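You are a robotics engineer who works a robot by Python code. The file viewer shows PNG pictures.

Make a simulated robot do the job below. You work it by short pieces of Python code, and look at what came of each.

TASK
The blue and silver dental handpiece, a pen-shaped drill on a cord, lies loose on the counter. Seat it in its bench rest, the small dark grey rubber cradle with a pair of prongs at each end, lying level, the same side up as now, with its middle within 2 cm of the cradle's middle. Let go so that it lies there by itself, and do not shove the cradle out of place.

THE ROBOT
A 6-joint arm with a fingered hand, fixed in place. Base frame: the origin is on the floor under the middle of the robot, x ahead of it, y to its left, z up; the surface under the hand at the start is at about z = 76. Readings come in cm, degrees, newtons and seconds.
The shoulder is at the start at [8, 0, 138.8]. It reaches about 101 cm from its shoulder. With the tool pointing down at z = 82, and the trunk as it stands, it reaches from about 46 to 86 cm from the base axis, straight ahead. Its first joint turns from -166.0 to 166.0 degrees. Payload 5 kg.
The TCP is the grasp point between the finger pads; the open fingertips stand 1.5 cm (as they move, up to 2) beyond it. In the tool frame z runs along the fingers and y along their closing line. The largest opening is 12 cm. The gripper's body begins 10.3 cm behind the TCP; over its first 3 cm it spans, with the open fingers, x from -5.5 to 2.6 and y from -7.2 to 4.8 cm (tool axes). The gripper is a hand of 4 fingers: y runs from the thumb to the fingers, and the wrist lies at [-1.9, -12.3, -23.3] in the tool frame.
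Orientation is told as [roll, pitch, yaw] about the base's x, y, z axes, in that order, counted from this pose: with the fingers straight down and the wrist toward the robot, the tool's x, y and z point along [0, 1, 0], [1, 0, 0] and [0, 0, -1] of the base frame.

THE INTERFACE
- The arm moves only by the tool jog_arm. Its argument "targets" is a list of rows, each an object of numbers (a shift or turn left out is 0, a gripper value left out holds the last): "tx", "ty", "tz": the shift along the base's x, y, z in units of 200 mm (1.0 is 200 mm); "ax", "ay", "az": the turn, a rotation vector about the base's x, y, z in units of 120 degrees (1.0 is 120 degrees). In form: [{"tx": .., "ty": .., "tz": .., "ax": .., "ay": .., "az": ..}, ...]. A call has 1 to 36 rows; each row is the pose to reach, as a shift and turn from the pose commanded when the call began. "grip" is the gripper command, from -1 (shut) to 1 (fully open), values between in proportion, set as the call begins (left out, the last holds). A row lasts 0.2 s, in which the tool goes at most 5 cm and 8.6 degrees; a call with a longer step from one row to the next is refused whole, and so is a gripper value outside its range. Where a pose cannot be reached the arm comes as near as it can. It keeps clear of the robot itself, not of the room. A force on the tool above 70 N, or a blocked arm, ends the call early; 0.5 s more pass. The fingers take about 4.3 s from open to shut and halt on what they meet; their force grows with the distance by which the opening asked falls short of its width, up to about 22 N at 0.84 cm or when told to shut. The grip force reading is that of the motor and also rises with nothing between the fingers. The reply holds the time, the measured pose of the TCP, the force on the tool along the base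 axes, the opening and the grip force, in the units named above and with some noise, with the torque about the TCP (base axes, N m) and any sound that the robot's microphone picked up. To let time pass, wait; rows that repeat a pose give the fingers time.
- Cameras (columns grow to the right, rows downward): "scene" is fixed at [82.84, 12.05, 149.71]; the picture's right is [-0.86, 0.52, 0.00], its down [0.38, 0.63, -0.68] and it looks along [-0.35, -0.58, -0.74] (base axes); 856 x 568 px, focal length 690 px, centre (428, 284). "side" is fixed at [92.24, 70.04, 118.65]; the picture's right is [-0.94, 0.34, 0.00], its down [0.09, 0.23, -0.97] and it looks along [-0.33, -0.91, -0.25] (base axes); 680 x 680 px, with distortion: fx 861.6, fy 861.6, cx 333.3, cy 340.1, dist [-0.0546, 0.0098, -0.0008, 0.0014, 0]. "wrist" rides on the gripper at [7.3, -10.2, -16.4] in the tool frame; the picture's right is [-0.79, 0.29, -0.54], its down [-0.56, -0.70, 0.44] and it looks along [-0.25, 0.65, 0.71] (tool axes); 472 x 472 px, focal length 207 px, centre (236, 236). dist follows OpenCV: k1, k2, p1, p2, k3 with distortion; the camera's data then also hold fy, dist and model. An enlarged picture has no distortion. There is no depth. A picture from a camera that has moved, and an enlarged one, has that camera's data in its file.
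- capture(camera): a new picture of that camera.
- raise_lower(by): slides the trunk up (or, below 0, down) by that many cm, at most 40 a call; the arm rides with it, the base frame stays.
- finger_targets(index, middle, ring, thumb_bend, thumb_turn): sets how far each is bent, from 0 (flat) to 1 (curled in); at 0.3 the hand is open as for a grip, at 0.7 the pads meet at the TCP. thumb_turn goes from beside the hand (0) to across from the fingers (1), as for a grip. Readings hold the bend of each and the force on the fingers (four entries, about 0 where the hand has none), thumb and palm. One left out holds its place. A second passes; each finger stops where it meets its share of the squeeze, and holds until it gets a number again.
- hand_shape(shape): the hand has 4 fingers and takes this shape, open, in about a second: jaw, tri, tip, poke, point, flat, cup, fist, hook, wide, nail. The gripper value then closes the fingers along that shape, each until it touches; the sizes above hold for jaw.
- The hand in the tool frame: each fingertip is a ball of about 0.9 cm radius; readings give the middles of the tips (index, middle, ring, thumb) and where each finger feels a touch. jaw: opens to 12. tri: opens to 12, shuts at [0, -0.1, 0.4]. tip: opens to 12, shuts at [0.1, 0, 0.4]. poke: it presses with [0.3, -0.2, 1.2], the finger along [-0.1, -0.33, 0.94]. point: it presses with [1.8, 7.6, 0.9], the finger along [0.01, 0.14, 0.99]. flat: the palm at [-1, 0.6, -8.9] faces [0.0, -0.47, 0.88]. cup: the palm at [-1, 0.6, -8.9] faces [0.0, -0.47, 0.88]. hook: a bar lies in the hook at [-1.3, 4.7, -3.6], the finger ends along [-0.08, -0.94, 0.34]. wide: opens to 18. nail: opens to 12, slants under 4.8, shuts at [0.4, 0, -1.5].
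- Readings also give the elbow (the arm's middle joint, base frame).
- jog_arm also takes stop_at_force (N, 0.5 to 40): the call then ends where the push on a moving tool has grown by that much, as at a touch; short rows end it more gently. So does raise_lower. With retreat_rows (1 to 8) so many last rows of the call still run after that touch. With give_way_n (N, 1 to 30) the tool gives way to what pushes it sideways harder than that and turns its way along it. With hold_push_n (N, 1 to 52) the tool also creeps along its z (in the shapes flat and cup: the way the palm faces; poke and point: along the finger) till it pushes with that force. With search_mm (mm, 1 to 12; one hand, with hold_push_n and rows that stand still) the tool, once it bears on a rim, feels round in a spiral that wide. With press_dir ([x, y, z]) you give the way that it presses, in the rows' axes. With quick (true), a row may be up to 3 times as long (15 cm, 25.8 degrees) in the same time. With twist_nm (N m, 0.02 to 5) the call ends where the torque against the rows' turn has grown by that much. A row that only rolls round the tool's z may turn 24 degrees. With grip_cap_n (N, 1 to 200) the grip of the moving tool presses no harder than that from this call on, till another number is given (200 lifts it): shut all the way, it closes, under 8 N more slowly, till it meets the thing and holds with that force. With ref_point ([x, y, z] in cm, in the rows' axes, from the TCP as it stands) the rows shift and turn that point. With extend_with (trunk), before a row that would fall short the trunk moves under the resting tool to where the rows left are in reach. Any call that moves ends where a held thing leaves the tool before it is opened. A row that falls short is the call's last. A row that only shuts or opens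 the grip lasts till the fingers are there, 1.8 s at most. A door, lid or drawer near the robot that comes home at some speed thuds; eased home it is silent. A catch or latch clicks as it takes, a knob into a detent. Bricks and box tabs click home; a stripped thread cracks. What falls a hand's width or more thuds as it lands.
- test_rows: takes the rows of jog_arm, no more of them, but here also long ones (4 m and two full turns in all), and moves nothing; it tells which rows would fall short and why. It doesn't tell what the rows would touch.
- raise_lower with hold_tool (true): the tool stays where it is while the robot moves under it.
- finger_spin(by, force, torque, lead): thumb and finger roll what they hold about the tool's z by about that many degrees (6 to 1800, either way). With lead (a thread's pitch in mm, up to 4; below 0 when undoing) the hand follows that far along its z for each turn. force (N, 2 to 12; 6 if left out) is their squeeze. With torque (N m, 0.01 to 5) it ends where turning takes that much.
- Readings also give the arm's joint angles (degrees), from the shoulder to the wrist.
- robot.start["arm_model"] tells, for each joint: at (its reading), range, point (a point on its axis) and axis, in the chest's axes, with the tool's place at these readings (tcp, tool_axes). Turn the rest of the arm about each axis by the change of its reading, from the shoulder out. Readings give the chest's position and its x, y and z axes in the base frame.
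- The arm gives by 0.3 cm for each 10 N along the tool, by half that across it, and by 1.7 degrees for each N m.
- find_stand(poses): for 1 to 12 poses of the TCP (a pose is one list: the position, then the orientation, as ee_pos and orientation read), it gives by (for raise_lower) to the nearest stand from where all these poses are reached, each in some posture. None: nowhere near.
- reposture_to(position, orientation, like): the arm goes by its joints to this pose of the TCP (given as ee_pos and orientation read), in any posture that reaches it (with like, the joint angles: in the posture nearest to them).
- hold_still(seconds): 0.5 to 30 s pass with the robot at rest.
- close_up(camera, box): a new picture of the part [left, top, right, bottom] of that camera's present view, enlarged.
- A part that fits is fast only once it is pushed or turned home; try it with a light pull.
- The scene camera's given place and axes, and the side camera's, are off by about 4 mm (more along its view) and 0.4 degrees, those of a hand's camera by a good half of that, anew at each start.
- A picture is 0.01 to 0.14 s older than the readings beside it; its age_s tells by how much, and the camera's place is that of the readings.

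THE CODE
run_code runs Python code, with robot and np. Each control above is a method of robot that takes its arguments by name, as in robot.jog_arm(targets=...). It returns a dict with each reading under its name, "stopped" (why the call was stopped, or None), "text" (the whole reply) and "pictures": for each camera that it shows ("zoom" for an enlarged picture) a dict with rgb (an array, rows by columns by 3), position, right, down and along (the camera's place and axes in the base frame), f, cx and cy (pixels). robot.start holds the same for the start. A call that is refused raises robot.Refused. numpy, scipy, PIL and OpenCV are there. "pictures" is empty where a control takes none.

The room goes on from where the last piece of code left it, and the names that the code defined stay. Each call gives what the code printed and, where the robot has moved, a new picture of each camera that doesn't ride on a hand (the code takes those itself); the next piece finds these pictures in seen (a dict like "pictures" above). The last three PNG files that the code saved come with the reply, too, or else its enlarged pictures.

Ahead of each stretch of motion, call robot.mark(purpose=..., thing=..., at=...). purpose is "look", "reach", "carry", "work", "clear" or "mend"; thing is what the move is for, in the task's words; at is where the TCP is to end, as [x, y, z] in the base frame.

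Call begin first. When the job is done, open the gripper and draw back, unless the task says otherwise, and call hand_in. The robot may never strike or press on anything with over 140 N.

Request:
begin()

```text
The code runs in /workdir/runs/start0.
t: 0.0
ee_pos: [31.37, -50.71, 102.48]
orientation: [0.0, 0.0, -0.1]
ft_force: [0.9, -0.8, 0.1]
torque: [-0.01, -0.03, 0.01]
finger_gap: 11.93
grasp_force: 0.1
shape: jaw
bend: [0.3, 0.3, 0.3, 0.3, 0.97]
finger forces: [0.0, 0.0, 0.0, 0.0, 0.0, 0.1]
fingertips: [[0.8, 6.86, 0.37], [-1.39, 6.89, 0.51], [-3.6, 6.88, -0.01], [0.03, -6.94, 0.2]]
joint angles: [78.1, 32.9, 0.0, 97.5, 40.5, -115.0, -55.3]
elbow: [12.89, -24.95, 107.02]
trunk travel left (down, up): [-66.7, 17.3]
chest position: [0.11, -0.07, 138.86]
chest axes: [[1.0, 0.0, 0.0], [0.0, 1.0, 0.0002], [0.0, -0.0002, 1.0]]
at 0 s; pictures: scene, side
```

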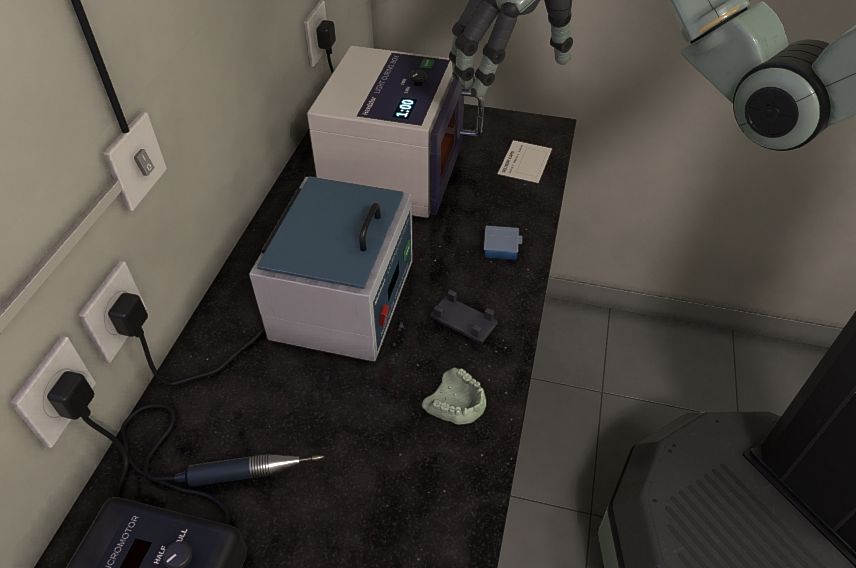

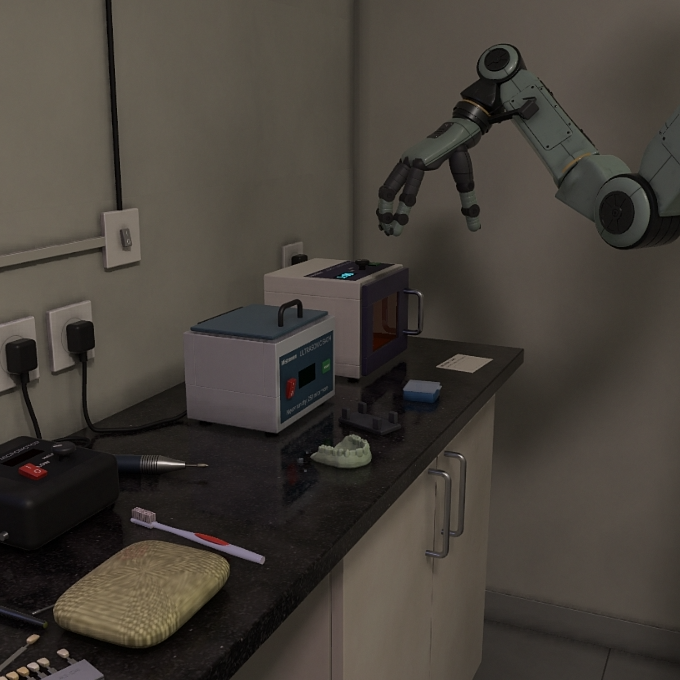

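```python
import json
from PIL import Image
print(robot.start.keys())
print(robot.start['arm_model'])
for k,p in robot.start['pictures'].items():
    print(k,{a:(b if a!='rgb' else b.shape) for a,b in p.items()})
def cu(cam,box,name):
    r=robot.close_up(camera=cam,box=box)
    p=r['pictures']['zoom']
    Image.fromarray(p['rgb']).save(name)
    print(name,{a:(b if a!='rgb' else b.shape) for a,b in p.items()})
    return p
z1=cu('scene',[140,400,340,540],'z1.png')
z2=cu('scene',[415,270,515,360],'z2.png')
z3=cu('side',[325,375,425,455],'z3.png')
```

```text
dict_keys(['stopped', 'text', 't', 'ee_pos', 'orientation', 'ft_force', 'torque', 'finger_gap', 'grasp_force', 'shape', 'bend', 'finger forces', 'fingertips', 'joint angles', 'elbow', 'trunk travel left (down, up)', 'chest position', 'chest axes', 'pictures', 'arm_model'])
{'at': [78.09, 32.89, 0.0, 97.53, 40.54, -115.05, -55.29], 'range': [[-164.0, 164.0], [-66.0, 124.0], [0.0, 0.0], [2.0, 147.0], [-164.0, 164.0], [-115.0, 115.0], [-172.0, 172.0]], 'point': [[7.99, 0.03, 10.51], [7.99, 0.03, 0.01], [9.36, -6.47, -10.25], [13.23, -24.79, -32.07], [15.46, -35.35, -27.96], [19.09, -52.56, -12.97], [23.3, -52.56, -18.56]], 'axis': [[0.0, -0.0002, -1.0], [-0.9785, -0.2064, 0.0], [0.0, 0.0, 0.0], [-0.9785, -0.2064, 0.0], [0.1571, -0.7447, 0.6486], [-0.6565, -0.5694, -0.4947], [0.6019, -0.0001, -0.7986]], 'slides': [False, False, False, False, False, False, False], 'tcp': [31.38, -50.62, -36.27], 'tool_axes': [[0.0, 1.0, -0.0001], [1.0, 0.0, 0.0001], [0.0001, -0.0001, -1.0]]}
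scene {'position': array([ 82.84,  12.05, 149.71]), 'right': array([-0.8569,  0.5154,  0.    ]), 'down': array([ 0.3801,  0.6319, -0.6755]), 'along': array([-0.3482, -0.5788, -0.7374]), 'f': 690.3, 'cx': 428.0, 'cy': 284.0, 'age_s': 0.042, 'rgb': (568, 856, 3)}
wrist {'position': array([ 21.33, -43.3 , 118.92]), 'right': array([ 0.2887, -0.7898,  0.5413]), 'down': array([-0.7009, -0.5595, -0.4425]), 'along': array([ 0.6522, -0.2516, -0.715 ]), 'f': 206.9, 'cx': 236.0, 'cy': 236.0, 'age_s': 0.043, 'rgb': (472, 472, 3)}
side {'position': array([ 92.24,  70.04, 118.65]), 'right': array([-0.9398,  0.3418,  0.    ]), 'down': array([ 0.085 ,  0.2336, -0.9686]), 'along': array([-0.3311, -0.9103, -0.2486]), 'f': 861.6, 'cx': 333.3, 'cy': 340.1, 'fy': 861.6, 'dist': array([-0.0546,  0.0098, -0.0008,  0.0014,  0.    ]), 'model': 'radial', 'age_s': 0.02, 'rgb': (680, 680, 3)}
z1.png {'position': array([ 82.84,  12.05, 149.71]), 'right': array([-0.8569,  0.5154,  0.    ]), 'down': array([ 0.3801,  0.6319, -0.6755]), 'along': array([-0.3482, -0.5788, -0.7374]), 'f': 2800.6, 'cx': 1190.7, 'cy': -470.6, 'age_s': 0.042, 'rgb': (568, 856, 3)}
z2.png {'position': array([ 82.84,  12.05, 149.71]), 'right': array([-0.8569,  0.5154,  0.    ]), 'down': array([ 0.3801,  0.6319, -0.6755]), 'along': array([-0.3482, -0.5788, -0.7374]), 'f': 4356.4, 'cx': 194.5, 'cy': 88.4, 'age_s': 0.042, 'rgb': (568, 856, 3)}
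z3.png {'position': array([ 92.24,  70.04, 118.65]), 'right': array([-0.9398,  0.3418,  0.    ]), 'down': array([ 0.085 ,  0.2336, -0.9686]), 'along': array([-0.3311, -0.9103, -0.2486]), 'f': 5851.6, 'cx': 56.7, 'cy': -169.5, 'age_s': 0.02, 'rgb': (680, 680, 3)}
at 0 s; pictures: z1.png, z2.png, z3.png
```

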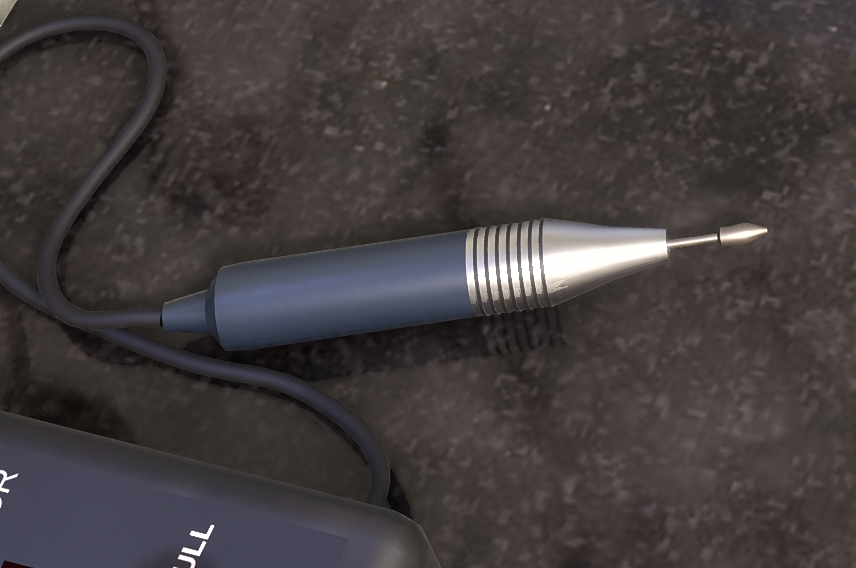

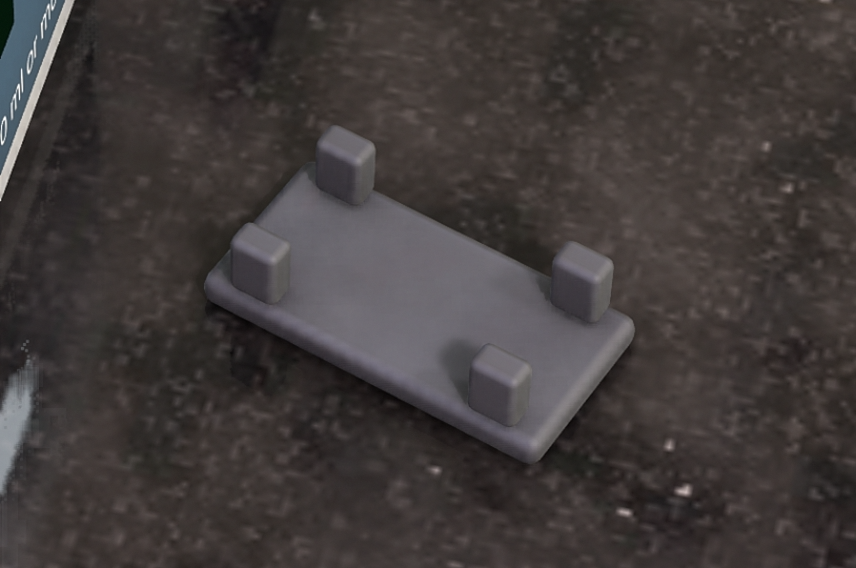

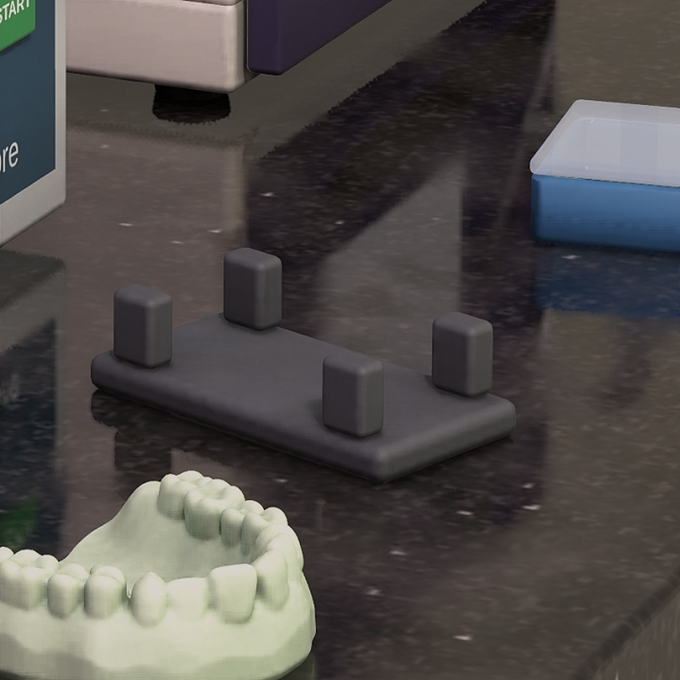

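```python
z4=cu('side',[100,410,220,510],'z4.png')
z5=cu('scene',[20,350,300,568],'z5.png')
Image.fromarray(robot.start['pictures']['wrist']['rgb']).resize((944,944)).save('w0.png')
def ray(p,u,v):
    d=p['along']+p['right']*(u-p['cx'])/p['f']+p['down']*(v-p['cy'])/p['f']
    return np.array(p['position'],float),d/np.linalg.norm(d)
def tri(*obs):
    A=np.zeros((3,3));b=np.zeros(3);rs=[ray(*o) for o in obs]
    for o,d in rs:
        M=np.eye(3)-np.outer(d,d);A+=M;b+=M@o
    x=np.linalg.solve(A,b)
    return x,[np.linalg.norm(np.cross(x-o,d)) for o,d in rs]
def onz(p,u,v,z):
    o,d=ray(p,u,v);return o+d*(z-o[2])/d[2]
def proj(p,X):
    d=np.array(X,float)-p['position'];w=d@p['along']
    return np.array([p['cx']+p['f']*(d@p['right'])/w,p['cy']+p['f']*(d@p['down'])/w])
np.set_printoptions(precision=2,suppress=True)
for n,a,b in [('far +x',(346,140),(252,257)),('near +x',(261,238),(143,294)),('far -x',(583,256),(463,322)),('near -x',(501,360),(353,362)),('corner', (533,462),(381,481))]:
    print(n,*tri((z2,*a),(z3,*b)))
```

```text
z4.png {'position': array([ 92.24,  70.04, 118.65]), 'right': array([-0.9398,  0.3418,  0.    ]), 'down': array([ 0.085 ,  0.2336, -0.9686]), 'along': array([-0.3311, -0.9103, -0.2486]), 'f': 4818.0, 'cx': 1314.6, 'cy': -334.5, 'age_s': 0.02, 'rgb': (680, 680, 3)}
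z5.png {'position': array([ 82.84,  12.05, 149.71]), 'right': array([-0.8569,  0.5154,  0.    ]), 'down': array([ 0.3801,  0.6319, -0.6755]), 'along': array([-0.3482, -0.5788, -0.7374]), 'f': 1798.5, 'cx': 1115.2, 'cy': -172.0, 'age_s': 0.042, 'rgb': (568, 856, 3)}
far +x [ 47.33 -40.79  78.56] [np.float64(0.13349559364184085), np.float64(0.13349559364182192)]
near +x [ 50.38 -39.36  78.53] [np.float64(0.1251861179456528), np.float64(0.1251861179456535)]
far -x [ 44.78 -35.36  78.56] [np.float64(0.13911862764201918), np.float64(0.139118627642017)]
near -x [ 47.86 -33.9   78.54] [np.float64(0.143266067620805), np.float64(0.14326606762080785)]
corner [ 47.76 -32.63  76.4 ] [np.float64(0.13719401913563614), np.float64(0.1371940191356388)]
at 0 s; pictures: z4.png, z5.png, w0.png
```

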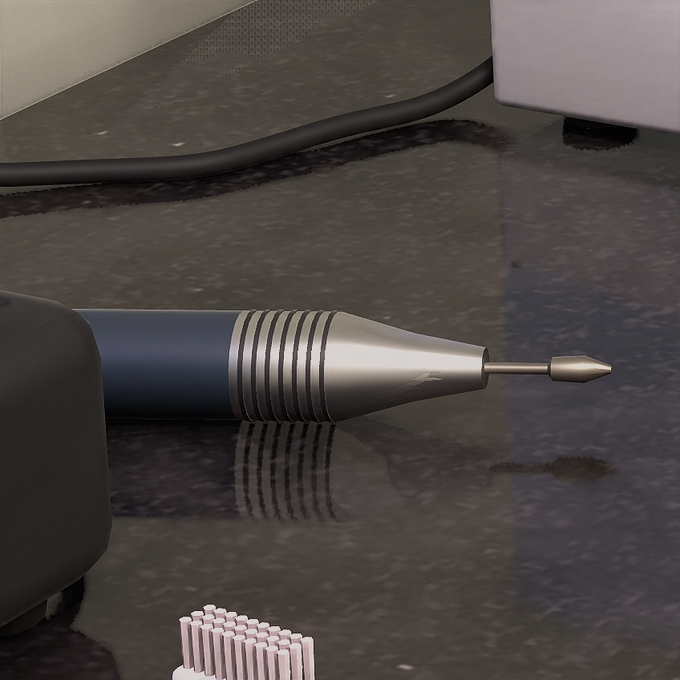

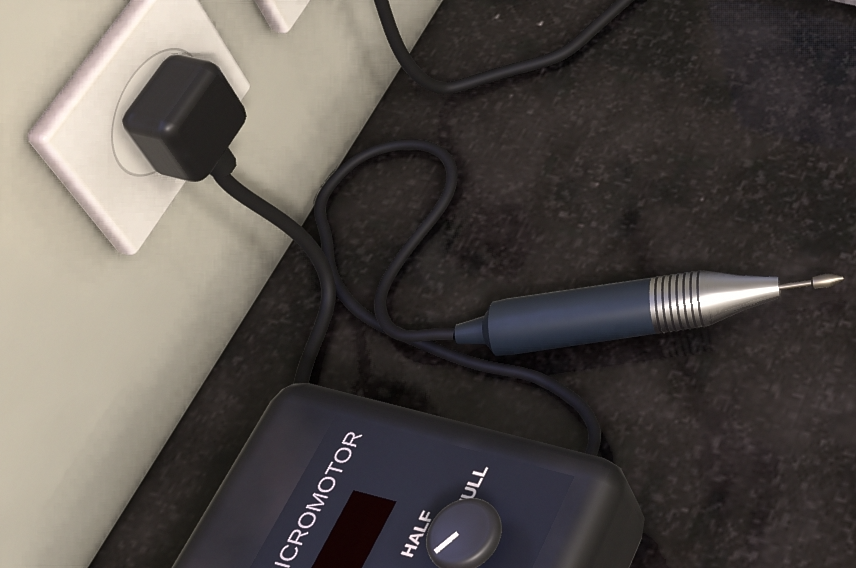

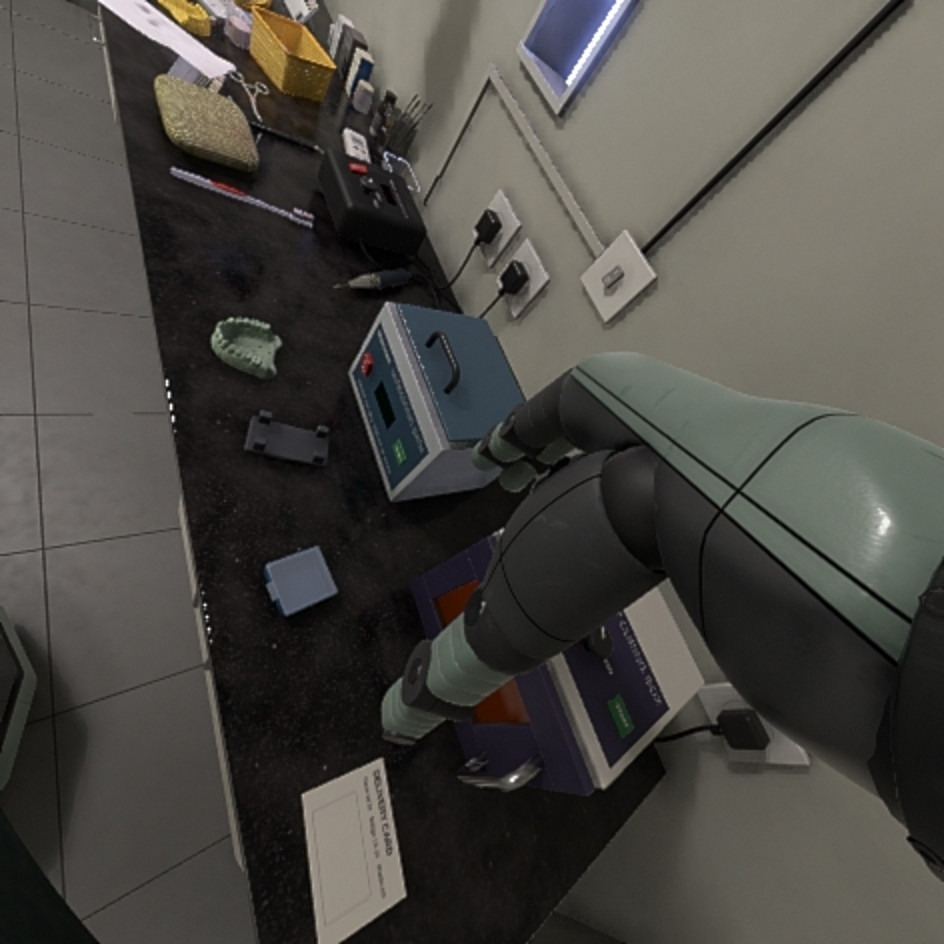

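```python
S=robot.start['pictures']['scene']
tip,e=tri((z1,768,231),(z4,611,369));print('tip',tip,e)
nose,e=tri((z1,667,244),(z4,485,368));print('nose',nose,e)
ring,e=tri((z1,470,273),(z4,235,365));print('ring',ring,e)
ring2,e=tri((z1,548,262),(z4,334,366));print('ring2',ring2,e)
for z in [77.2,77.4]:
  print(z)
  for n,uv in [('tip',(768,231)),('nose',(667,244)),('ring2',(548,262)),('ring',(471,273)),('back',(222,308)),('back2',(210,310)),('relief',(163,317))]:
    print(n,onz(z1,*uv,z))
# diameter
d=np.linalg.norm(ring-z1['position']);w=(ring-z1['position'])@z1['along']
o,a=ray(z1,466,230);o,b=ray(z1,477,317);print('dia',np.arccos(a@b)*d)
o,a=ray(z4,240,310);o,b=ray(z4,240,420);print('dia',np.arccos(a@b)*np.linalg.norm(ring-o))
print('counter edge',onz(S,576,120,76),onz(S,498,567,76),'wall',onz(S,37,567,76),onz(S,305,135,76))
print('ultra base',onz(S,266,340,77),onz(S,375,361,77),onz(S,412,262,77))
print('jaw',[onz(S,*uv,77) for uv in [(422,405),(447,370),(486,400),(465,424)]])
print('bluebox',[onz(S,*uv,78) for uv in [(484,249),(518,251),(519,227),(487,226)]])
cord=[(455,334),(410,335),(385,322),(380,300),(395,265),(430,222),(451,185),(445,158),(415,146),(375,152),(335,180),(320,210),(328,255),(345,295),(380,325),(430,348),(480,367),(530,375),(570,400),(592,430),(593,455)]
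C=np.array([onz(z5,*uv,76.4) for uv in cord]);print(C);print(np.linalg.norm(np.diff(C,axis=0),axis=1).sum())
z6=cu('side',[0,400,200,600],'z6.png')
z7=cu('side',[170,270,450,500],'z7.png')
z8=cu('scene',[230,160,530,440],'z8.png')
```

```text
tip [ 73.05 -27.64  77.51] [np.float64(0.05426062610652896), np.float64(0.05426062610654606)]
nose [ 75.64 -28.77  77.45] [np.float64(0.023727075332970478), np.float64(0.023727075332965655)]
ring [ 80.76 -30.8   77.46] [np.float64(0.03156878646605145), np.float64(0.03156878646600831)]
ring2 [ 78.74 -29.98  77.47] [np.float64(0.02061294385191731), np.float64(0.02061294385194598)]
77.2
tip [ 72.95 -27.8   77.2 ]
nose [ 75.59 -28.91  77.2 ]
ring2 [ 78.71 -30.13  77.2 ]
ring [ 80.7  -30.94  77.2 ]
back [ 87.06 -33.52  77.2 ]
back2 [ 87.37 -33.63  77.2 ]
relief [ 88.56 -34.1   77.2 ]
77.4
tip [ 72.98 -27.69  77.4 ]
nose [ 75.61 -28.8   77.4 ]
ring2 [ 78.72 -30.02  77.4 ]
ring [ 80.7  -30.82  77.4 ]
back [ 87.05 -33.39  77.4 ]
back2 [ 87.36 -33.5   77.4 ]
relief [ 88.54 -33.97  77.4 ]
dia 2.409056004524887
dia 2.3925153892689828
counter edge [  3.34 -66.96  76.  ] [62.55 -7.39 76.  ] wall [104.13 -32.4   76.  ] [ 48.26 -88.5   76.  ]
ultra base [ 72.17 -47.47  77.  ] [ 61.37 -36.96  77.  ] [ 48.26 -50.    77.  ]
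jaw [array([ 59.55, -28.1 ,  77.  ]), array([ 54.13, -30.95,  77.  ]), array([ 52.39, -24.63,  77.  ]), array([ 56.48, -23.13,  77.  ])]
bluebox [array([ 38.27, -45.98,  78.  ]), array([ 34.22, -43.05,  78.  ]), array([ 31.02, -47.18,  78.  ]), array([ 35.07, -49.88,  78.  ])]
[[ 88.63 -34.6   76.4 ]
 [ 90.34 -35.58  76.4 ]
 [ 91.11 -36.76  76.4 ]
 [ 91.   -37.93  76.4 ]
 [ 89.94 -39.31  76.4 ]
 [ 87.94 -40.67  76.4 ]
 [ 86.52 -42.1   76.4 ]
 [ 86.32 -43.69  76.4 ]
 [ 87.34 -45.08  76.4 ]
 [ 89.06 -45.73  76.4 ]
 [ 91.09 -45.17  76.4 ]
 [ 92.11 -43.92  76.4 ]
 [ 92.4  -41.38  76.4 ]
 [ 92.27 -38.98  76.4 ]
 [ 91.34 -36.73  76.4 ]
 [ 89.77 -34.52  76.4 ]
 [ 88.17 -32.52  76.4 ]
 [ 86.43 -31.05  76.4 ]
 [ 85.34 -29.07  76.4 ]
 [ 84.99 -27.3   76.4 ]
 [ 85.34 -26.24  76.4 ]]
39.73728073794111
z6.png {'position': array([ 92.24,  70.04, 118.65]), 'right': array([-0.94,  0.34,  0.  ]), 'down': array([ 0.09,  0.23, -0.97]), 'along': array([-0.33, -0.91, -0.25]), 'f': 2860.2, 'cx': 1123.5, 'cy': -197.8, 'age_s': 0.02, 'rgb': (680, 680, 3)}
z7.png {'position': array([ 92.24,  70.04, 118.65]), 'right': array([-0.94,  0.34,  0.  ]), 'down': array([ 0.09,  0.23, -0.97]), 'along': array([-0.33, -0.91, -0.25]), 'f': 2084.5, 'cx': 397.0, 'cy': 230.5, 'age_s': 0.02, 'rgb': (680, 680, 3)}
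z8.png {'position': array([ 82.84,  12.05, 149.71]), 'right': array([-0.86,  0.52,  0.  ]), 'down': array([ 0.38,  0.63, -0.68]), 'along': array([-0.35, -0.58, -0.74]), 'f': 1400.3, 'cx': 525.4, 'cy': 251.5, 'age_s': 0.042, 'rgb': (568, 856, 3)}
at 0 s; pictures: z6.png, z7.png, z8.png
```

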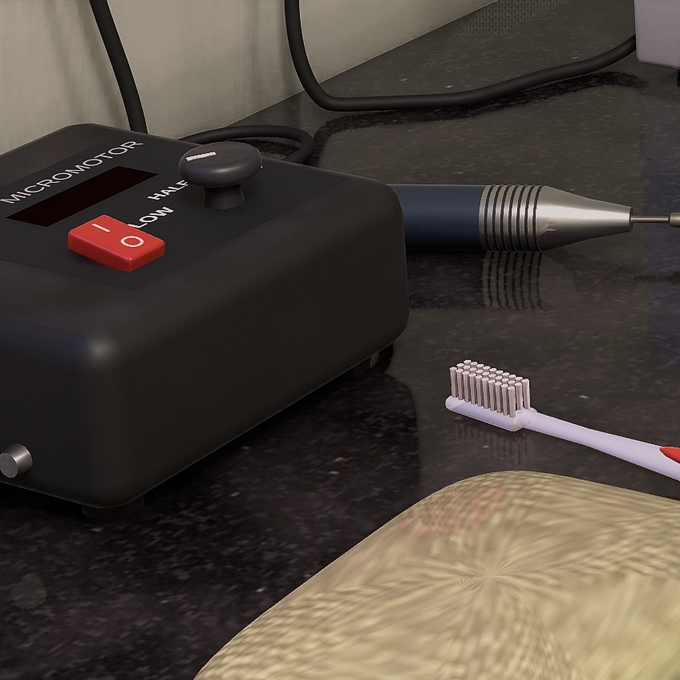

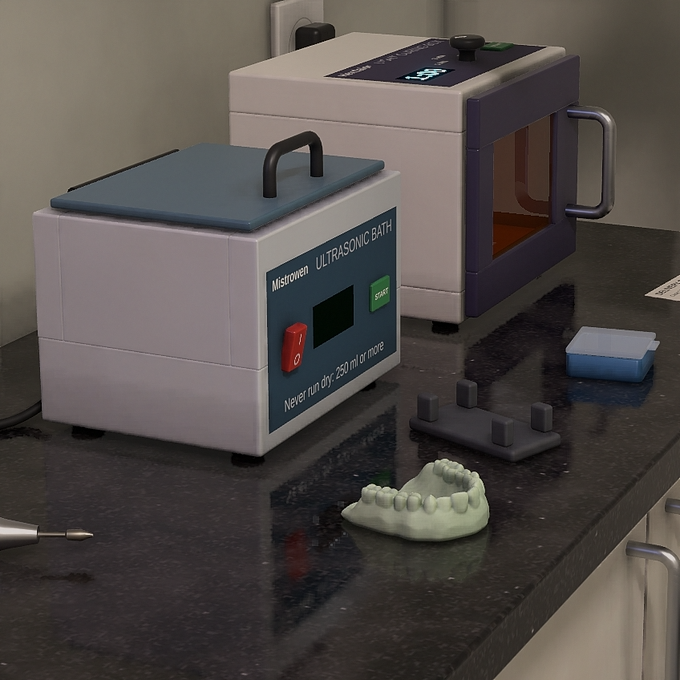

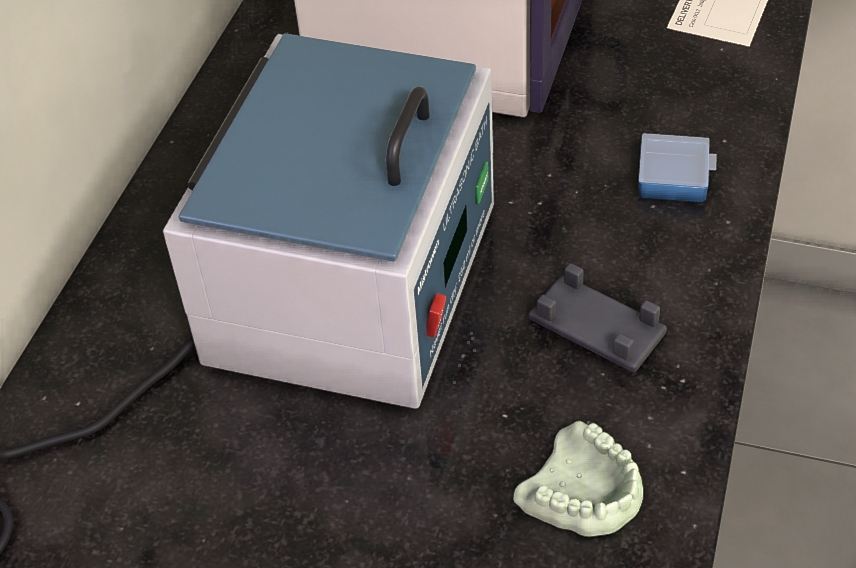

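```python
import cv2
from scipy.spatial.transform import Rotation as Rot
SD=robot.start['pictures']['side']
def und(p,u,v):
    K=np.array([[p['f'],0,p['cx']],[0,p['f'],p['cy']],[0,0,1]])
    q=cv2.undistortPoints(np.array([[[u,v]]],float),K,np.array(p['dist']),P=K)[0,0];return q
def t2(a,b): return tri((S,*a),(SD,*und(SD,*b)))
for n,a,b in [('switch',(144,161),(126,238)),('plug1',(131,313),(84,335)),('plug2',(73,393),(25,355)),('knob',(177,556),(64,447)),('bath top corner',(370,302),(275,341)),('bath top back',(250,268),(184,333)),('bath far',(411,193),(334,316)),('handle',(370,214),(290,303)),('cure top',(430,140),(360,285)),('mm corner',(240,533),(114,457)),('mm back corner',(114,498),(23,437))]:
    print(n,*t2(a,b))
G=np.array([81.6,-31.15,77.7]);P=np.array([47.6,-37.35,78.5])
poses=[[*G,0,0,67.8],[G[0],G[1],88,0,0,67.8],[*P,0,0,24.9],[P[0],P[1],86,0,0,24.9]]
print(robot.find_stand(poses=poses)['text'])
for p in poses: print(robot.find_stand(poses=[p])['text'])
h1=cu('side',[360,130,500,250],'h1.png')
h2=cu('scene',[435,0,590,110],'h2.png')
h3=cu('side',[360,30,600,250],'h3.png')
```

```text
switch [ 77.94 -57.91 101.93] [np.float64(0.009058381616261503), np.float64(0.009058381616259732)]
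plug1 [ 85.56 -47.95  90.32] [np.float64(0.10372246171966638), np.float64(0.10372246171966376)]
plug2 [ 93.42 -40.37  90.21] [np.float64(0.1636325209168877), np.float64(0.16363252091688396)]
knob [ 90.09 -21.59  84.41] [np.float64(0.11426780802278638), np.float64(0.1142678080227933)]
bath top corner [ 61.96 -35.51  90.42] [np.float64(0.03323325015273881), np.float64(0.033233250152733644)]
bath top back [ 71.52 -48.86  89.2 ] [np.float64(0.08889172014507597), np.float64(0.08889172014505733)]
bath far [ 48.05 -50.58  89.54] [np.float64(0.20065618310063074), np.float64(0.20065618310061337)]
handle [ 56.41 -46.08  93.06] [np.float64(0.21722430911329832), np.float64(0.21722430911329974)]
cure top [ 42.09 -55.25  93.09] [np.float64(0.05662159264311398), np.float64(0.056621592643108766)]
mm corner [ 84.56 -21.64  82.48] [np.float64(0.1944626824557896), np.float64(0.19446268245578036)]
mm back corner [ 94.23 -31.86  82.39] [np.float64(0.05633959272234841), np.float64(0.05633959272237953)]
by: None
by: None
by: None
by: -10.0
by: -10.0
h1.png {'position': array([ 92.24,  70.04, 118.65]), 'right': array([-0.94,  0.34,  0.  ]), 'down': array([ 0.09,  0.23, -0.97]), 'along': array([-0.33, -0.91, -0.25]), 'f': 4165.3, 'cx': -129.0, 'cy': 1067.6, 'age_s': 0.02, 'rgb': (680, 680, 3)}
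h2.png {'position': array([ 82.84,  12.05, 149.71]), 'right': array([-0.86,  0.52,  0.  ]), 'down': array([ 0.38,  0.63, -0.68]), 'along': array([-0.35, -0.58, -0.74]), 'f': 3564.4, 'cx': -8.3, 'cy': 1466.5, 'age_s': 0.042, 'rgb': (568, 856, 3)}
h3.png {'position': array([ 92.24,  70.04, 118.65]), 'right': array([-0.94,  0.34,  0.  ]), 'down': array([ 0.09,  0.23, -0.97]), 'along': array([-0.33, -0.91, -0.25]), 'f': 2414.8, 'cx': -74.8, 'cy': 905.2, 'age_s': 0.02, 'rgb': (680, 680, 3)}
at 0 s; pictures: scene, side, h1.png, h2.png, h3.png
```

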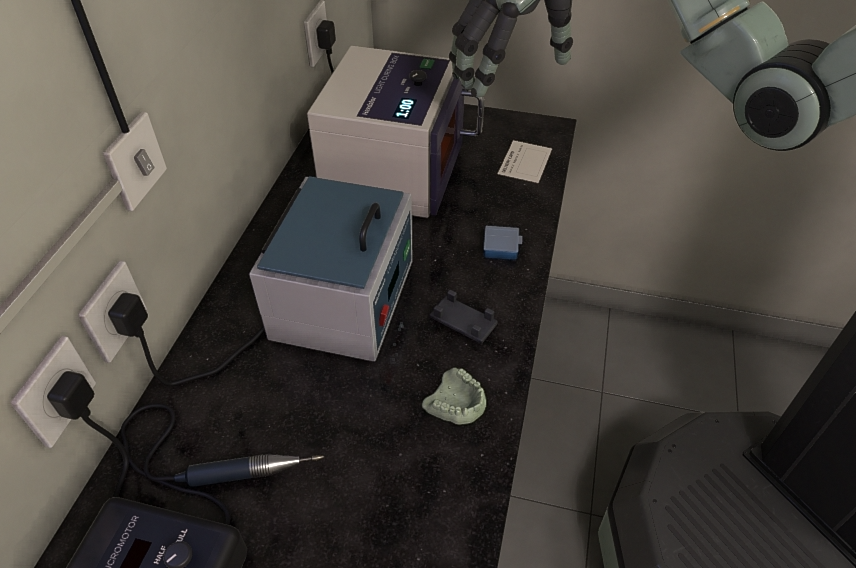

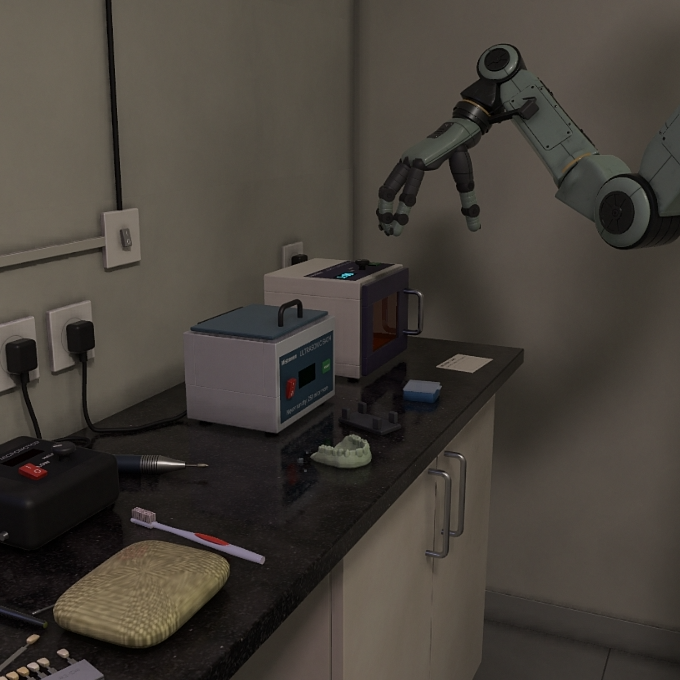

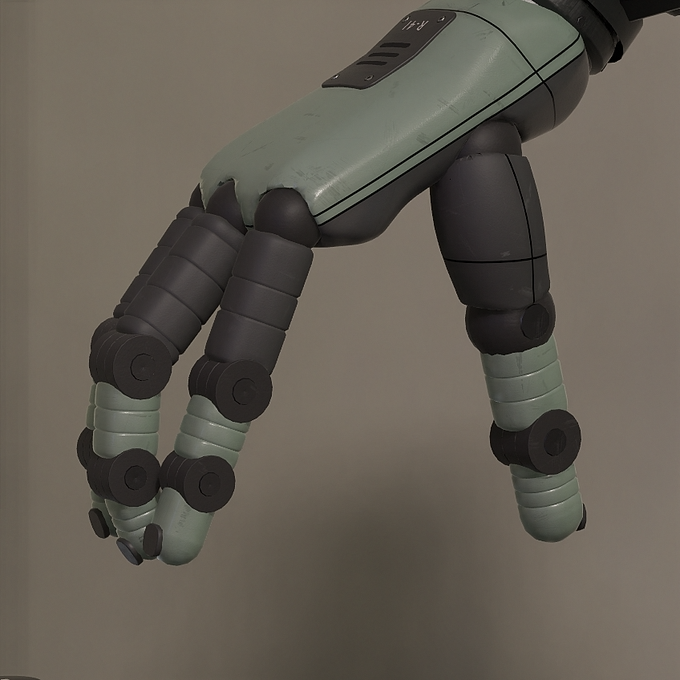

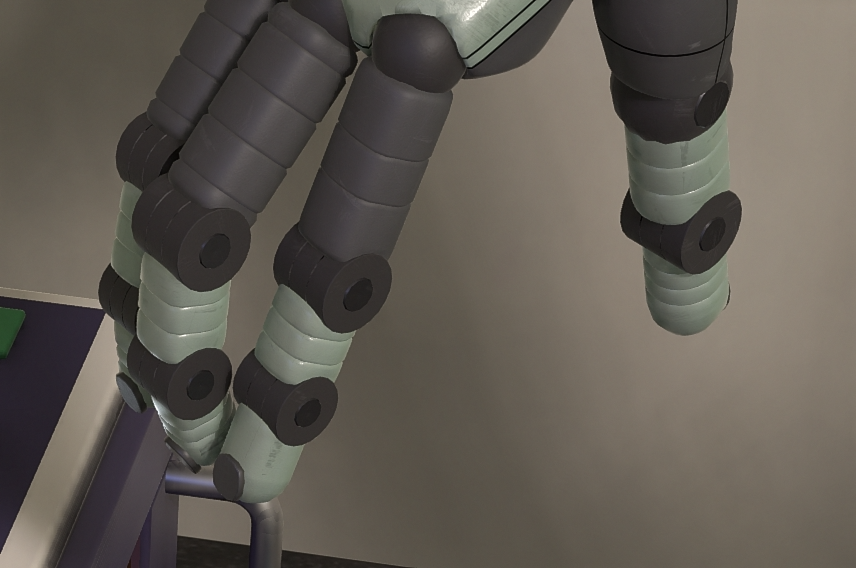

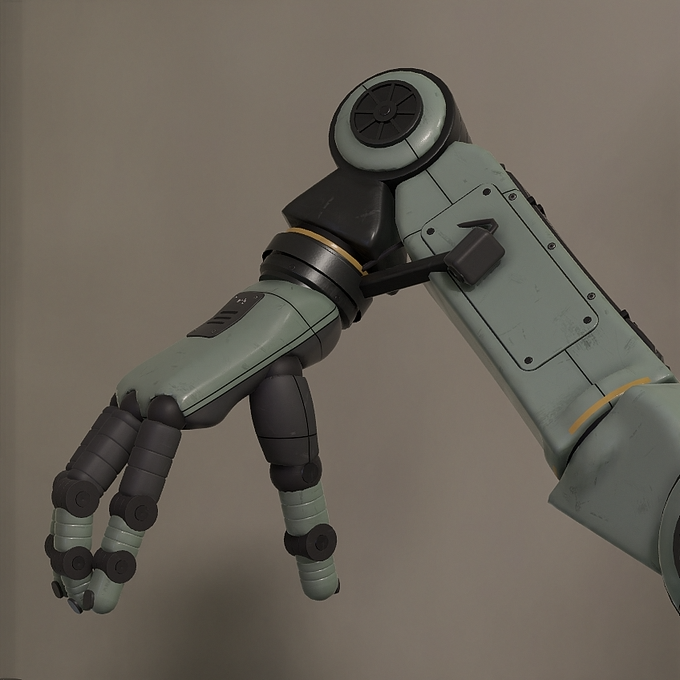

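```python
from scipy.optimize import least_squares
AM=robot.start['arm_model']
q0=np.array(AM['at']);PT=np.array(AM['point']);AX=np.array(AM['axis']);RG=np.array(AM['range'])
R0=np.array([[0,1,0],[1,0,0],[0,0,-1.]]).T
TA=np.array(AM['tool_axes']).T
J=[0,1,3,4,5,6]
def fk(q,cz):
    R=np.eye(3);t=np.zeros(3);pts={}
    for j in J:
        pts[j]=R@PT[j]+t+[0,0,cz]
        Rj=Rot.from_rotvec(AX[j]/np.linalg.norm(AX[j])*np.radians(q[j]-q0[j])).as_matrix()
        t=t+R@(PT[j]-Rj@PT[j]);R=R@Rj
    return R@np.array(AM['tcp'])+t+[0,0,cz],R@TA,pts
def ik(p,R,cz,qi):
    def f(x):
        q=np.zeros(7);q[J]=x;a,b,_=fk(q,cz)
        return np.r_[a-p,30*Rot.from_matrix(b@R.T).as_rotvec()]
    r=least_squares(f,np.clip(np.array(qi)[J],RG[J,0]+.01,RG[J,1]-.01),bounds=(RG[J,0],RG[J,1]))
    q=np.zeros(7);q[J]=r.x;return q,np.linalg.norm(r.fun)
def Rtool(yaw,tilt=0,roll=0):
    # tilt about tool y, roll about the horizontal handpiece axis
    return Rot.from_euler('z',yaw,degrees=True).as_matrix()@R0@Rot.from_euler('x',roll,degrees=True).as_matrix()@Rot.from_euler('y',tilt,degrees=True).as_matrix()
def rpy(R): return Rot.from_matrix(R@R0.T).as_euler('xyz',degrees=True)
def Rof(o): return Rot.from_euler('xyz',o,degrees=True).as_matrix()@R0
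G=np.array([81.5,-31.1,77.7])
W=np.array([-1.9,-12.3,-23.3]);CAM=np.array([7.3,-10.2,-16.4])
for yaw,tilts in [(-112.2,[10,12,14,16,18,20]),(67.8,[-22,-26,-30])]:
  for tl in tilts:
    R=Rtool(yaw,tl);w=G+R@W
    R2=Rtool(yaw-42.9,tl)
    print(yaw,tl,'wrist',w,np.hypot(w[0]-8,w[1]).round(1),'cam',G+R@CAM,rpy(R),robot.find_stand(poses=[[*G,*rpy(R)]])['text'],robot.find_stand(poses=[[*P,*rpy(R2)]])['text'],robot.find_stand(poses=[[*G,*rpy(R)],[*P,*rpy(R2)]])['text'])
w1=cu('wrist',[150,90,240,170],'w1.png')
```

```text
-112.2 10 wrist [ 80.67 -17.48 100.32] 74.7 cam [ 89.37 -23.3   95.12] [  10.     0.  -112.2] by: None by: 0.0 by: None
-112.2 12 wrist [ 79.94 -17.18 100.1 ] 74.0 cam [ 88.81 -23.07  95.26] [  12.     0.  -112.2] by: None by: 0.0 by: None
-112.2 14 wrist [ 79.22 -16.89  99.85] 73.2 cam [ 88.24 -22.83  95.38] [  14.     0.  -112.2] by: None by: 0.0 by: None
-112.2 16 wrist [ 78.51 -16.6   99.57] 72.4 cam [ 87.67 -22.6   95.48] [  16.     0.  -112.2] by: None by: -10.0 by: None
-112.2 18 wrist [ 77.81 -16.31  99.27] 71.7 cam [ 87.09 -22.36  95.55] [  18.     0.  -112.2] by: None by: -10.0 by: None
-112.2 20 wrist [ 77.12 -16.03  98.94] 70.9 cam [ 86.51 -22.13  95.61] [  20.     0.  -112.2] by: -40.0 by: -10.0 by: None
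67.8 -22 wrist [ 70.4  -39.86 100.02] 74.0 cam [ 65.69 -35.67  90.17] [-22.    0.   67.8] by: None by: 0.0 by: None
67.8 -26 wrist [ 68.98 -39.27  99.47] 72.5 cam [ 64.91 -35.35  89.24] [-26.    0.   67.8] by: None by: 0.0 by: None
67.8 -30 wrist [ 67.59 -38.71  98.83] 71.1 cam [ 64.2  -35.06  88.25] [-30.    0.   67.8] by: -40.0 by: 0.0 by: None
w1.png {'position': array([ 21.33, -43.3 , 118.92]), 'right': array([ 0.29, -0.79,  0.54]), 'down': array([-0.7 , -0.56, -0.44]), 'along': array([ 0.65, -0.25, -0.71]), 'f': 1085.1, 'cx': 451.0, 'cy': 791.9, 'age_s': 0.043, 'rgb': (472, 472, 3)}
at 0 s; pictures: scene, side, w1.png
```

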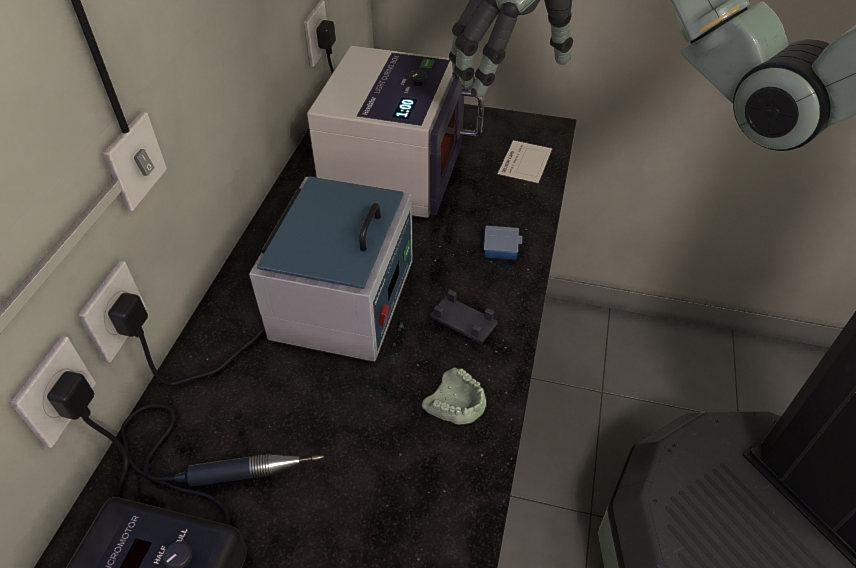

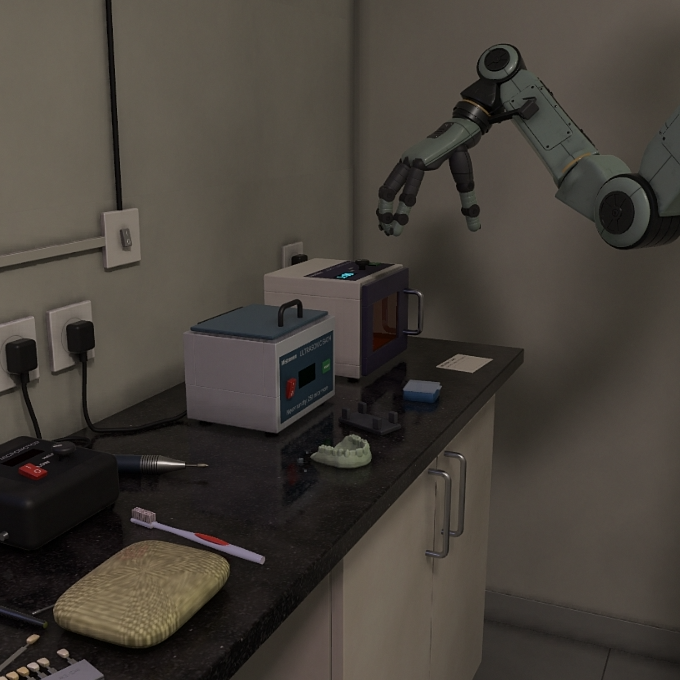

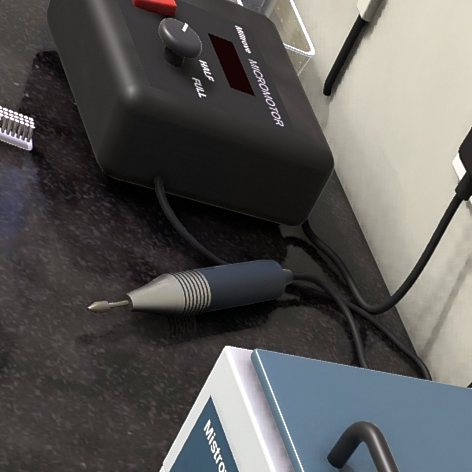

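```python
for e in [2,10,15,20,25,30,35,40,45]:
    q=q0.copy();q[3]=e;_,_,pts=fk(q,0);print(e,np.linalg.norm(pts[5]-pts[1]).round(2))
p0=np.array(robot.start['ee_pos']);Rs=Rof(robot.start['orientation'])
def row(p,R,pa,Ra):
    d=(np.array(p)-pa)/20;rv=Rot.from_matrix(R@Ra.T).as_rotvec(degrees=True)/120
    return dict(tx=float(d[0]),ty=float(d[1]),tz=float(d[2]),ax=float(rv[0]),ay=float(rv[1]),az=float(rv[2]))
for dz in [38,30]:
 for tl in [12,14,16,18,20]:
    R=Rtool(-112.2,tl)
    q,e=ik(G,R,138.86-dz,[15,70,0,40,-30,-70,0])
    rows=[row(p0+(G+[0,0,dz]-p0)*s,Rtool(-112.2*s,tl*s),p0,Rs) for s in np.linspace(0,1,7)[1:]]
    print(dz,tl,q,round(e,2),robot.test_rows(targets=rows)['text'])
print(tri((w1,158,180),(z5,588,470)))
for uv in [(158,180),(165,208),(185,235),(215,260)]: print(onz(w1,*uv,76.5),onz(w1,*uv,78.5))
print('tip',onz(w1,87,308,77.3),'back',onz(w1,280,278,77.3))
print('box base',onz(w1,105,175,77),onz(w1,300,225,77))
```

```text
2 74.83
10 75.1
15 75.08
20 74.92
25 74.62
30 74.18
35 73.6
40 72.88
45 72.03
38 12 [ 13.46  74.74   0.    32.18 -38.89 -99.09  93.67] 0.0 every row is in reach
fingertips at the last pose, as now bent (base frame): [[79.8, -37.7, 115.5], [77.7, -36.9, 115.0], [75.7, -36.1, 115.0], [84.2, -24.7, 115.5]]
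38 14 [ 13.37  71.88   0.    38.03 -39.32 -99.88  93.01] 0.0 every row is in reach
fingertips at the last pose, as now bent (base frame): [[79.8, -37.7, 115.5], [77.8, -37.0, 114.9], [75.7, -36.1, 114.9], [84.2, -24.7, 115.5]]
38 16 [  13.27   69.52    0.     42.75  -39.69 -100.16   92.74] 0.0 every row is in reach
fingertips at the last pose, as now bent (base frame): [[79.8, -37.7, 115.6], [77.8, -37.0, 114.9], [75.7, -36.1, 114.7], [84.2, -24.7, 115.5]]
38 18 [  13.18   67.44    0.     46.79  -40.02 -100.13   92.72] 0.0 every row is in reach
fingertips at the last pose, as now bent (base frame): [[79.8, -37.7, 115.6], [77.8, -37.0, 114.8], [75.7, -36.1, 114.6], [84.2, -24.7, 115.5]]
38 20 [ 13.08  65.56   0.    50.36 -40.32 -99.87  92.88] 0.0 every row is in reach
fingertips at the last pose, as now bent (base frame): [[79.8, -37.7, 115.6], [77.9, -37.0, 114.8], [75.8, -36.2, 114.5], [84.2, -24.7, 115.5]]
30 12 [ 13.46  70.92   0.    27.01 -38.35 -92.07  99.3 ] 0.0 every row is in reach
fingertips at the last pose, as now bent (base frame): [[79.8, -37.7, 107.5], [77.7, -36.9, 107.0], [75.7, -36.1, 107.0], [84.2, -24.7, 107.5]]
30 14 [ 13.37  67.49   0.    33.99 -38.71 -93.32  98.35] 0.0 every row is in reach
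fingertips at the last pose, as now bent (base frame): [[79.8, -37.7, 107.5], [77.8, -37.0, 106.9], [75.7, -36.1, 106.9], [84.2, -24.7, 107.5]]
30 16 [ 13.27  64.85   0.    39.17 -39.05 -93.78  98.01] 0.0 every row is in reach
fingertips at the last pose, as now bent (base frame): [[79.8, -37.7, 107.6], [77.8, -37.0, 106.9], [75.7, -36.1, 106.7], [84.2, -24.7, 107.5]]
30 18 [ 13.18  62.61   0.    43.43 -39.38 -93.82  97.99] 0.0 every row is in reach
fingertips at the last pose, as now bent (base frame): [[79.8, -37.7, 107.6], [77.8, -37.0, 106.8], [75.7, -36.1, 106.6], [84.2, -24.7, 107.5]]
30 20 [ 13.08  60.61   0.    47.11 -39.69 -93.59  98.18] 0.0 every row is in reach
fingertips at the last pose, as now bent (base frame): [[79.8, -37.7, 107.6], [77.9, -37.0, 106.8], [75.8, -36.2, 106.5], [84.2, -24.7, 107.5]]
(array([ 85.7 , -24.84,  78.26]), [np.float64(0.0666993061182091), np.float64(0.06669930611820131)])
[ 88.57 -24.08  76.5 ] [ 85.4  -24.98  78.5 ]
[ 86.6  -25.66  76.5 ] [ 83.52 -26.49  78.5 ]
[ 85.66 -27.64  76.5 ] [ 82.63 -28.37  78.5 ]
[ 85.6  -29.91  76.5 ] [ 82.57 -30.54  78.5 ]
tip [ 72.99 -27.65  77.3 ] back [ 87.46 -33.59  77.3 ]
box base [ 84.51 -22.32  77.  ] [ 94.67 -32.01  77.  ]
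at 0 s; pictures: scene, side
```

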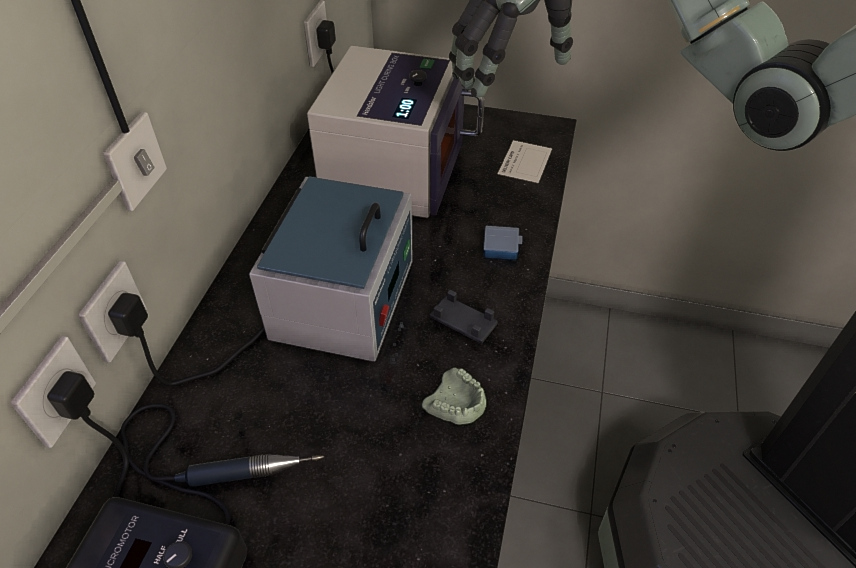

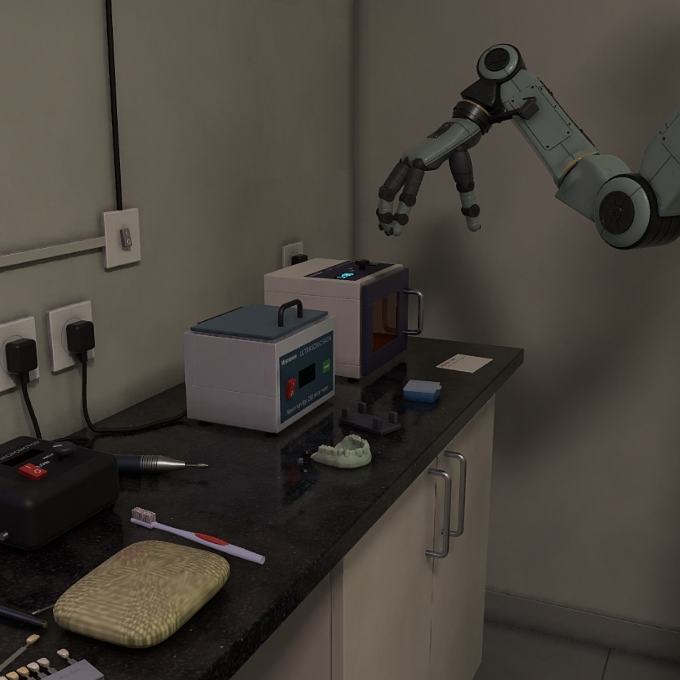

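```python
TL=13
def feas(p,R):
    out=[]
    qi=np.array([15,60,0,50,-40,-95,95.])
    for dz in range(-36,17,3):
        q,e=ik(p,R,138.86+dz,qi)
        if e<0.05 and q[3]>22:
            out.append((dz,q));qi=q
    return out
for s in np.linspace(0,1,9):
    p=G+(P-G)*s;p[2]=85
    o=feas(p,Rtool(-112.2-42.9*s,TL));o2=feas(p,Rtool(-112.2,TL))
    print(round(s,2),p,(o[0][0],o[-1][0],o[0][1],o[-1][1]) if o else None,(o2[0][0],o2[-1][0]) if o2 else None)
for z in [78.3,82,90]:
    o=feas(np.r_[P[:2],z],Rtool(-155.1,TL));print(z,o[0],o[-1])
```

```text
0.0 [ 81.5 -31.1  85. ] (-36, -18, array([  13.41,   77.79,    0.  ,   34.32,  -39.56, -102.35,   90.95]), array([ 13.41,  69.38,   0.  ,  22.25, -38.56, -86.38, 103.86])) (-36, -18)
0.12 [ 77.26 -31.88  85.  ] (-36, -9, array([  14.48,   70.82,    0.  ,   50.04,  -42.34, -111.47,   88.01]), array([ 14.48,  59.71,   0.  ,  27.67, -38.94, -85.75, 109.89])) (-36, -6)
0.25 [ 73.03 -32.66  85.  ] (-30, -3, array([  15.73,   60.88,    0.  ,   61.28,  -43.78, -114.83,   89.83]), array([ 15.72,  52.97,   0.  ,  31.4 , -39.01, -86.  , 114.98])) (-33, 3)
0.38 [ 68.79 -33.44  85.  ] (-21, 3, array([  17.17,   50.41,    0.  ,   67.24,  -43.21, -113.89,   95.93]), array([ 17.17,  49.11,   0.  ,  28.84, -39.06, -83.44, 122.06])) (-27, 9)
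0.5 [ 64.55 -34.23  85.  ] (-15, 6, array([  18.85,   43.2 ,    0.  ,   71.03,  -42.73, -113.64,  101.14]), array([ 18.85,  43.36,   0.  ,  34.95, -38.54, -86.  , 124.65])) (-24, 15)
0.62 [ 60.31 -35.01  85.  ] (-9, 9, array([  20.78,   36.88,    0.  ,   72.5 ,  -41.63, -112.2 ,  107.23]), array([ 20.77,  38.98,   0.  ,  38.05, -38.02, -87.07, 128.09])) (-21, 15)
0.75 [ 56.08 -35.79  85.  ] (-6, 12, array([  22.98,   32.3 ,    0.  ,   75.55,  -41.28, -113.03,  110.77]), array([ 22.98,  35.53,   0.  ,  39.12, -37.45, -87.06, 131.97])) (-21, 15)
0.88 [ 51.84 -36.57  85.  ] (-3, 15, array([  25.49,   28.08,    0.  ,   77.64,  -40.63, -113.22,  114.53]), array([ 25.48,  32.93,   0.  ,  38.4 , -36.86, -86.07, 136.16])) (-18, 15)
1.0 [ 47.6  -37.35  85.  ] (0, 15, array([  28.32,   24.26,    0.  ,   78.8 ,  -39.74, -112.76,  118.42]), array([ 28.32,  27.69,   0.  ,  47.63, -36.13, -90.71, 135.74])) (-18, 15)
78.3 (-6, array([  28.32,   24.15,    0.  ,   77.8 ,  -39.45, -111.91,  119.18])) (12, array([ 28.32,  32.66,   0.  ,  31.85, -36.54, -81.99, 142.15]))
82 (-3, array([  28.32,   24.26,    0.  ,   78.8 ,  -39.74, -112.76,  118.42])) (15, array([ 28.32,  31.31,   0.  ,  35.7 , -36.36, -84.  , 140.65]))
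90 (6, array([  28.32,   24.11,    0.  ,   77.36,  -39.33, -111.54,  119.51])) (15, array([ 28.32,  24.84,   0.  ,  61.05, -36.67, -99.23, 129.44]))
at 0 s; pictures: none, as the robot has not moved
```

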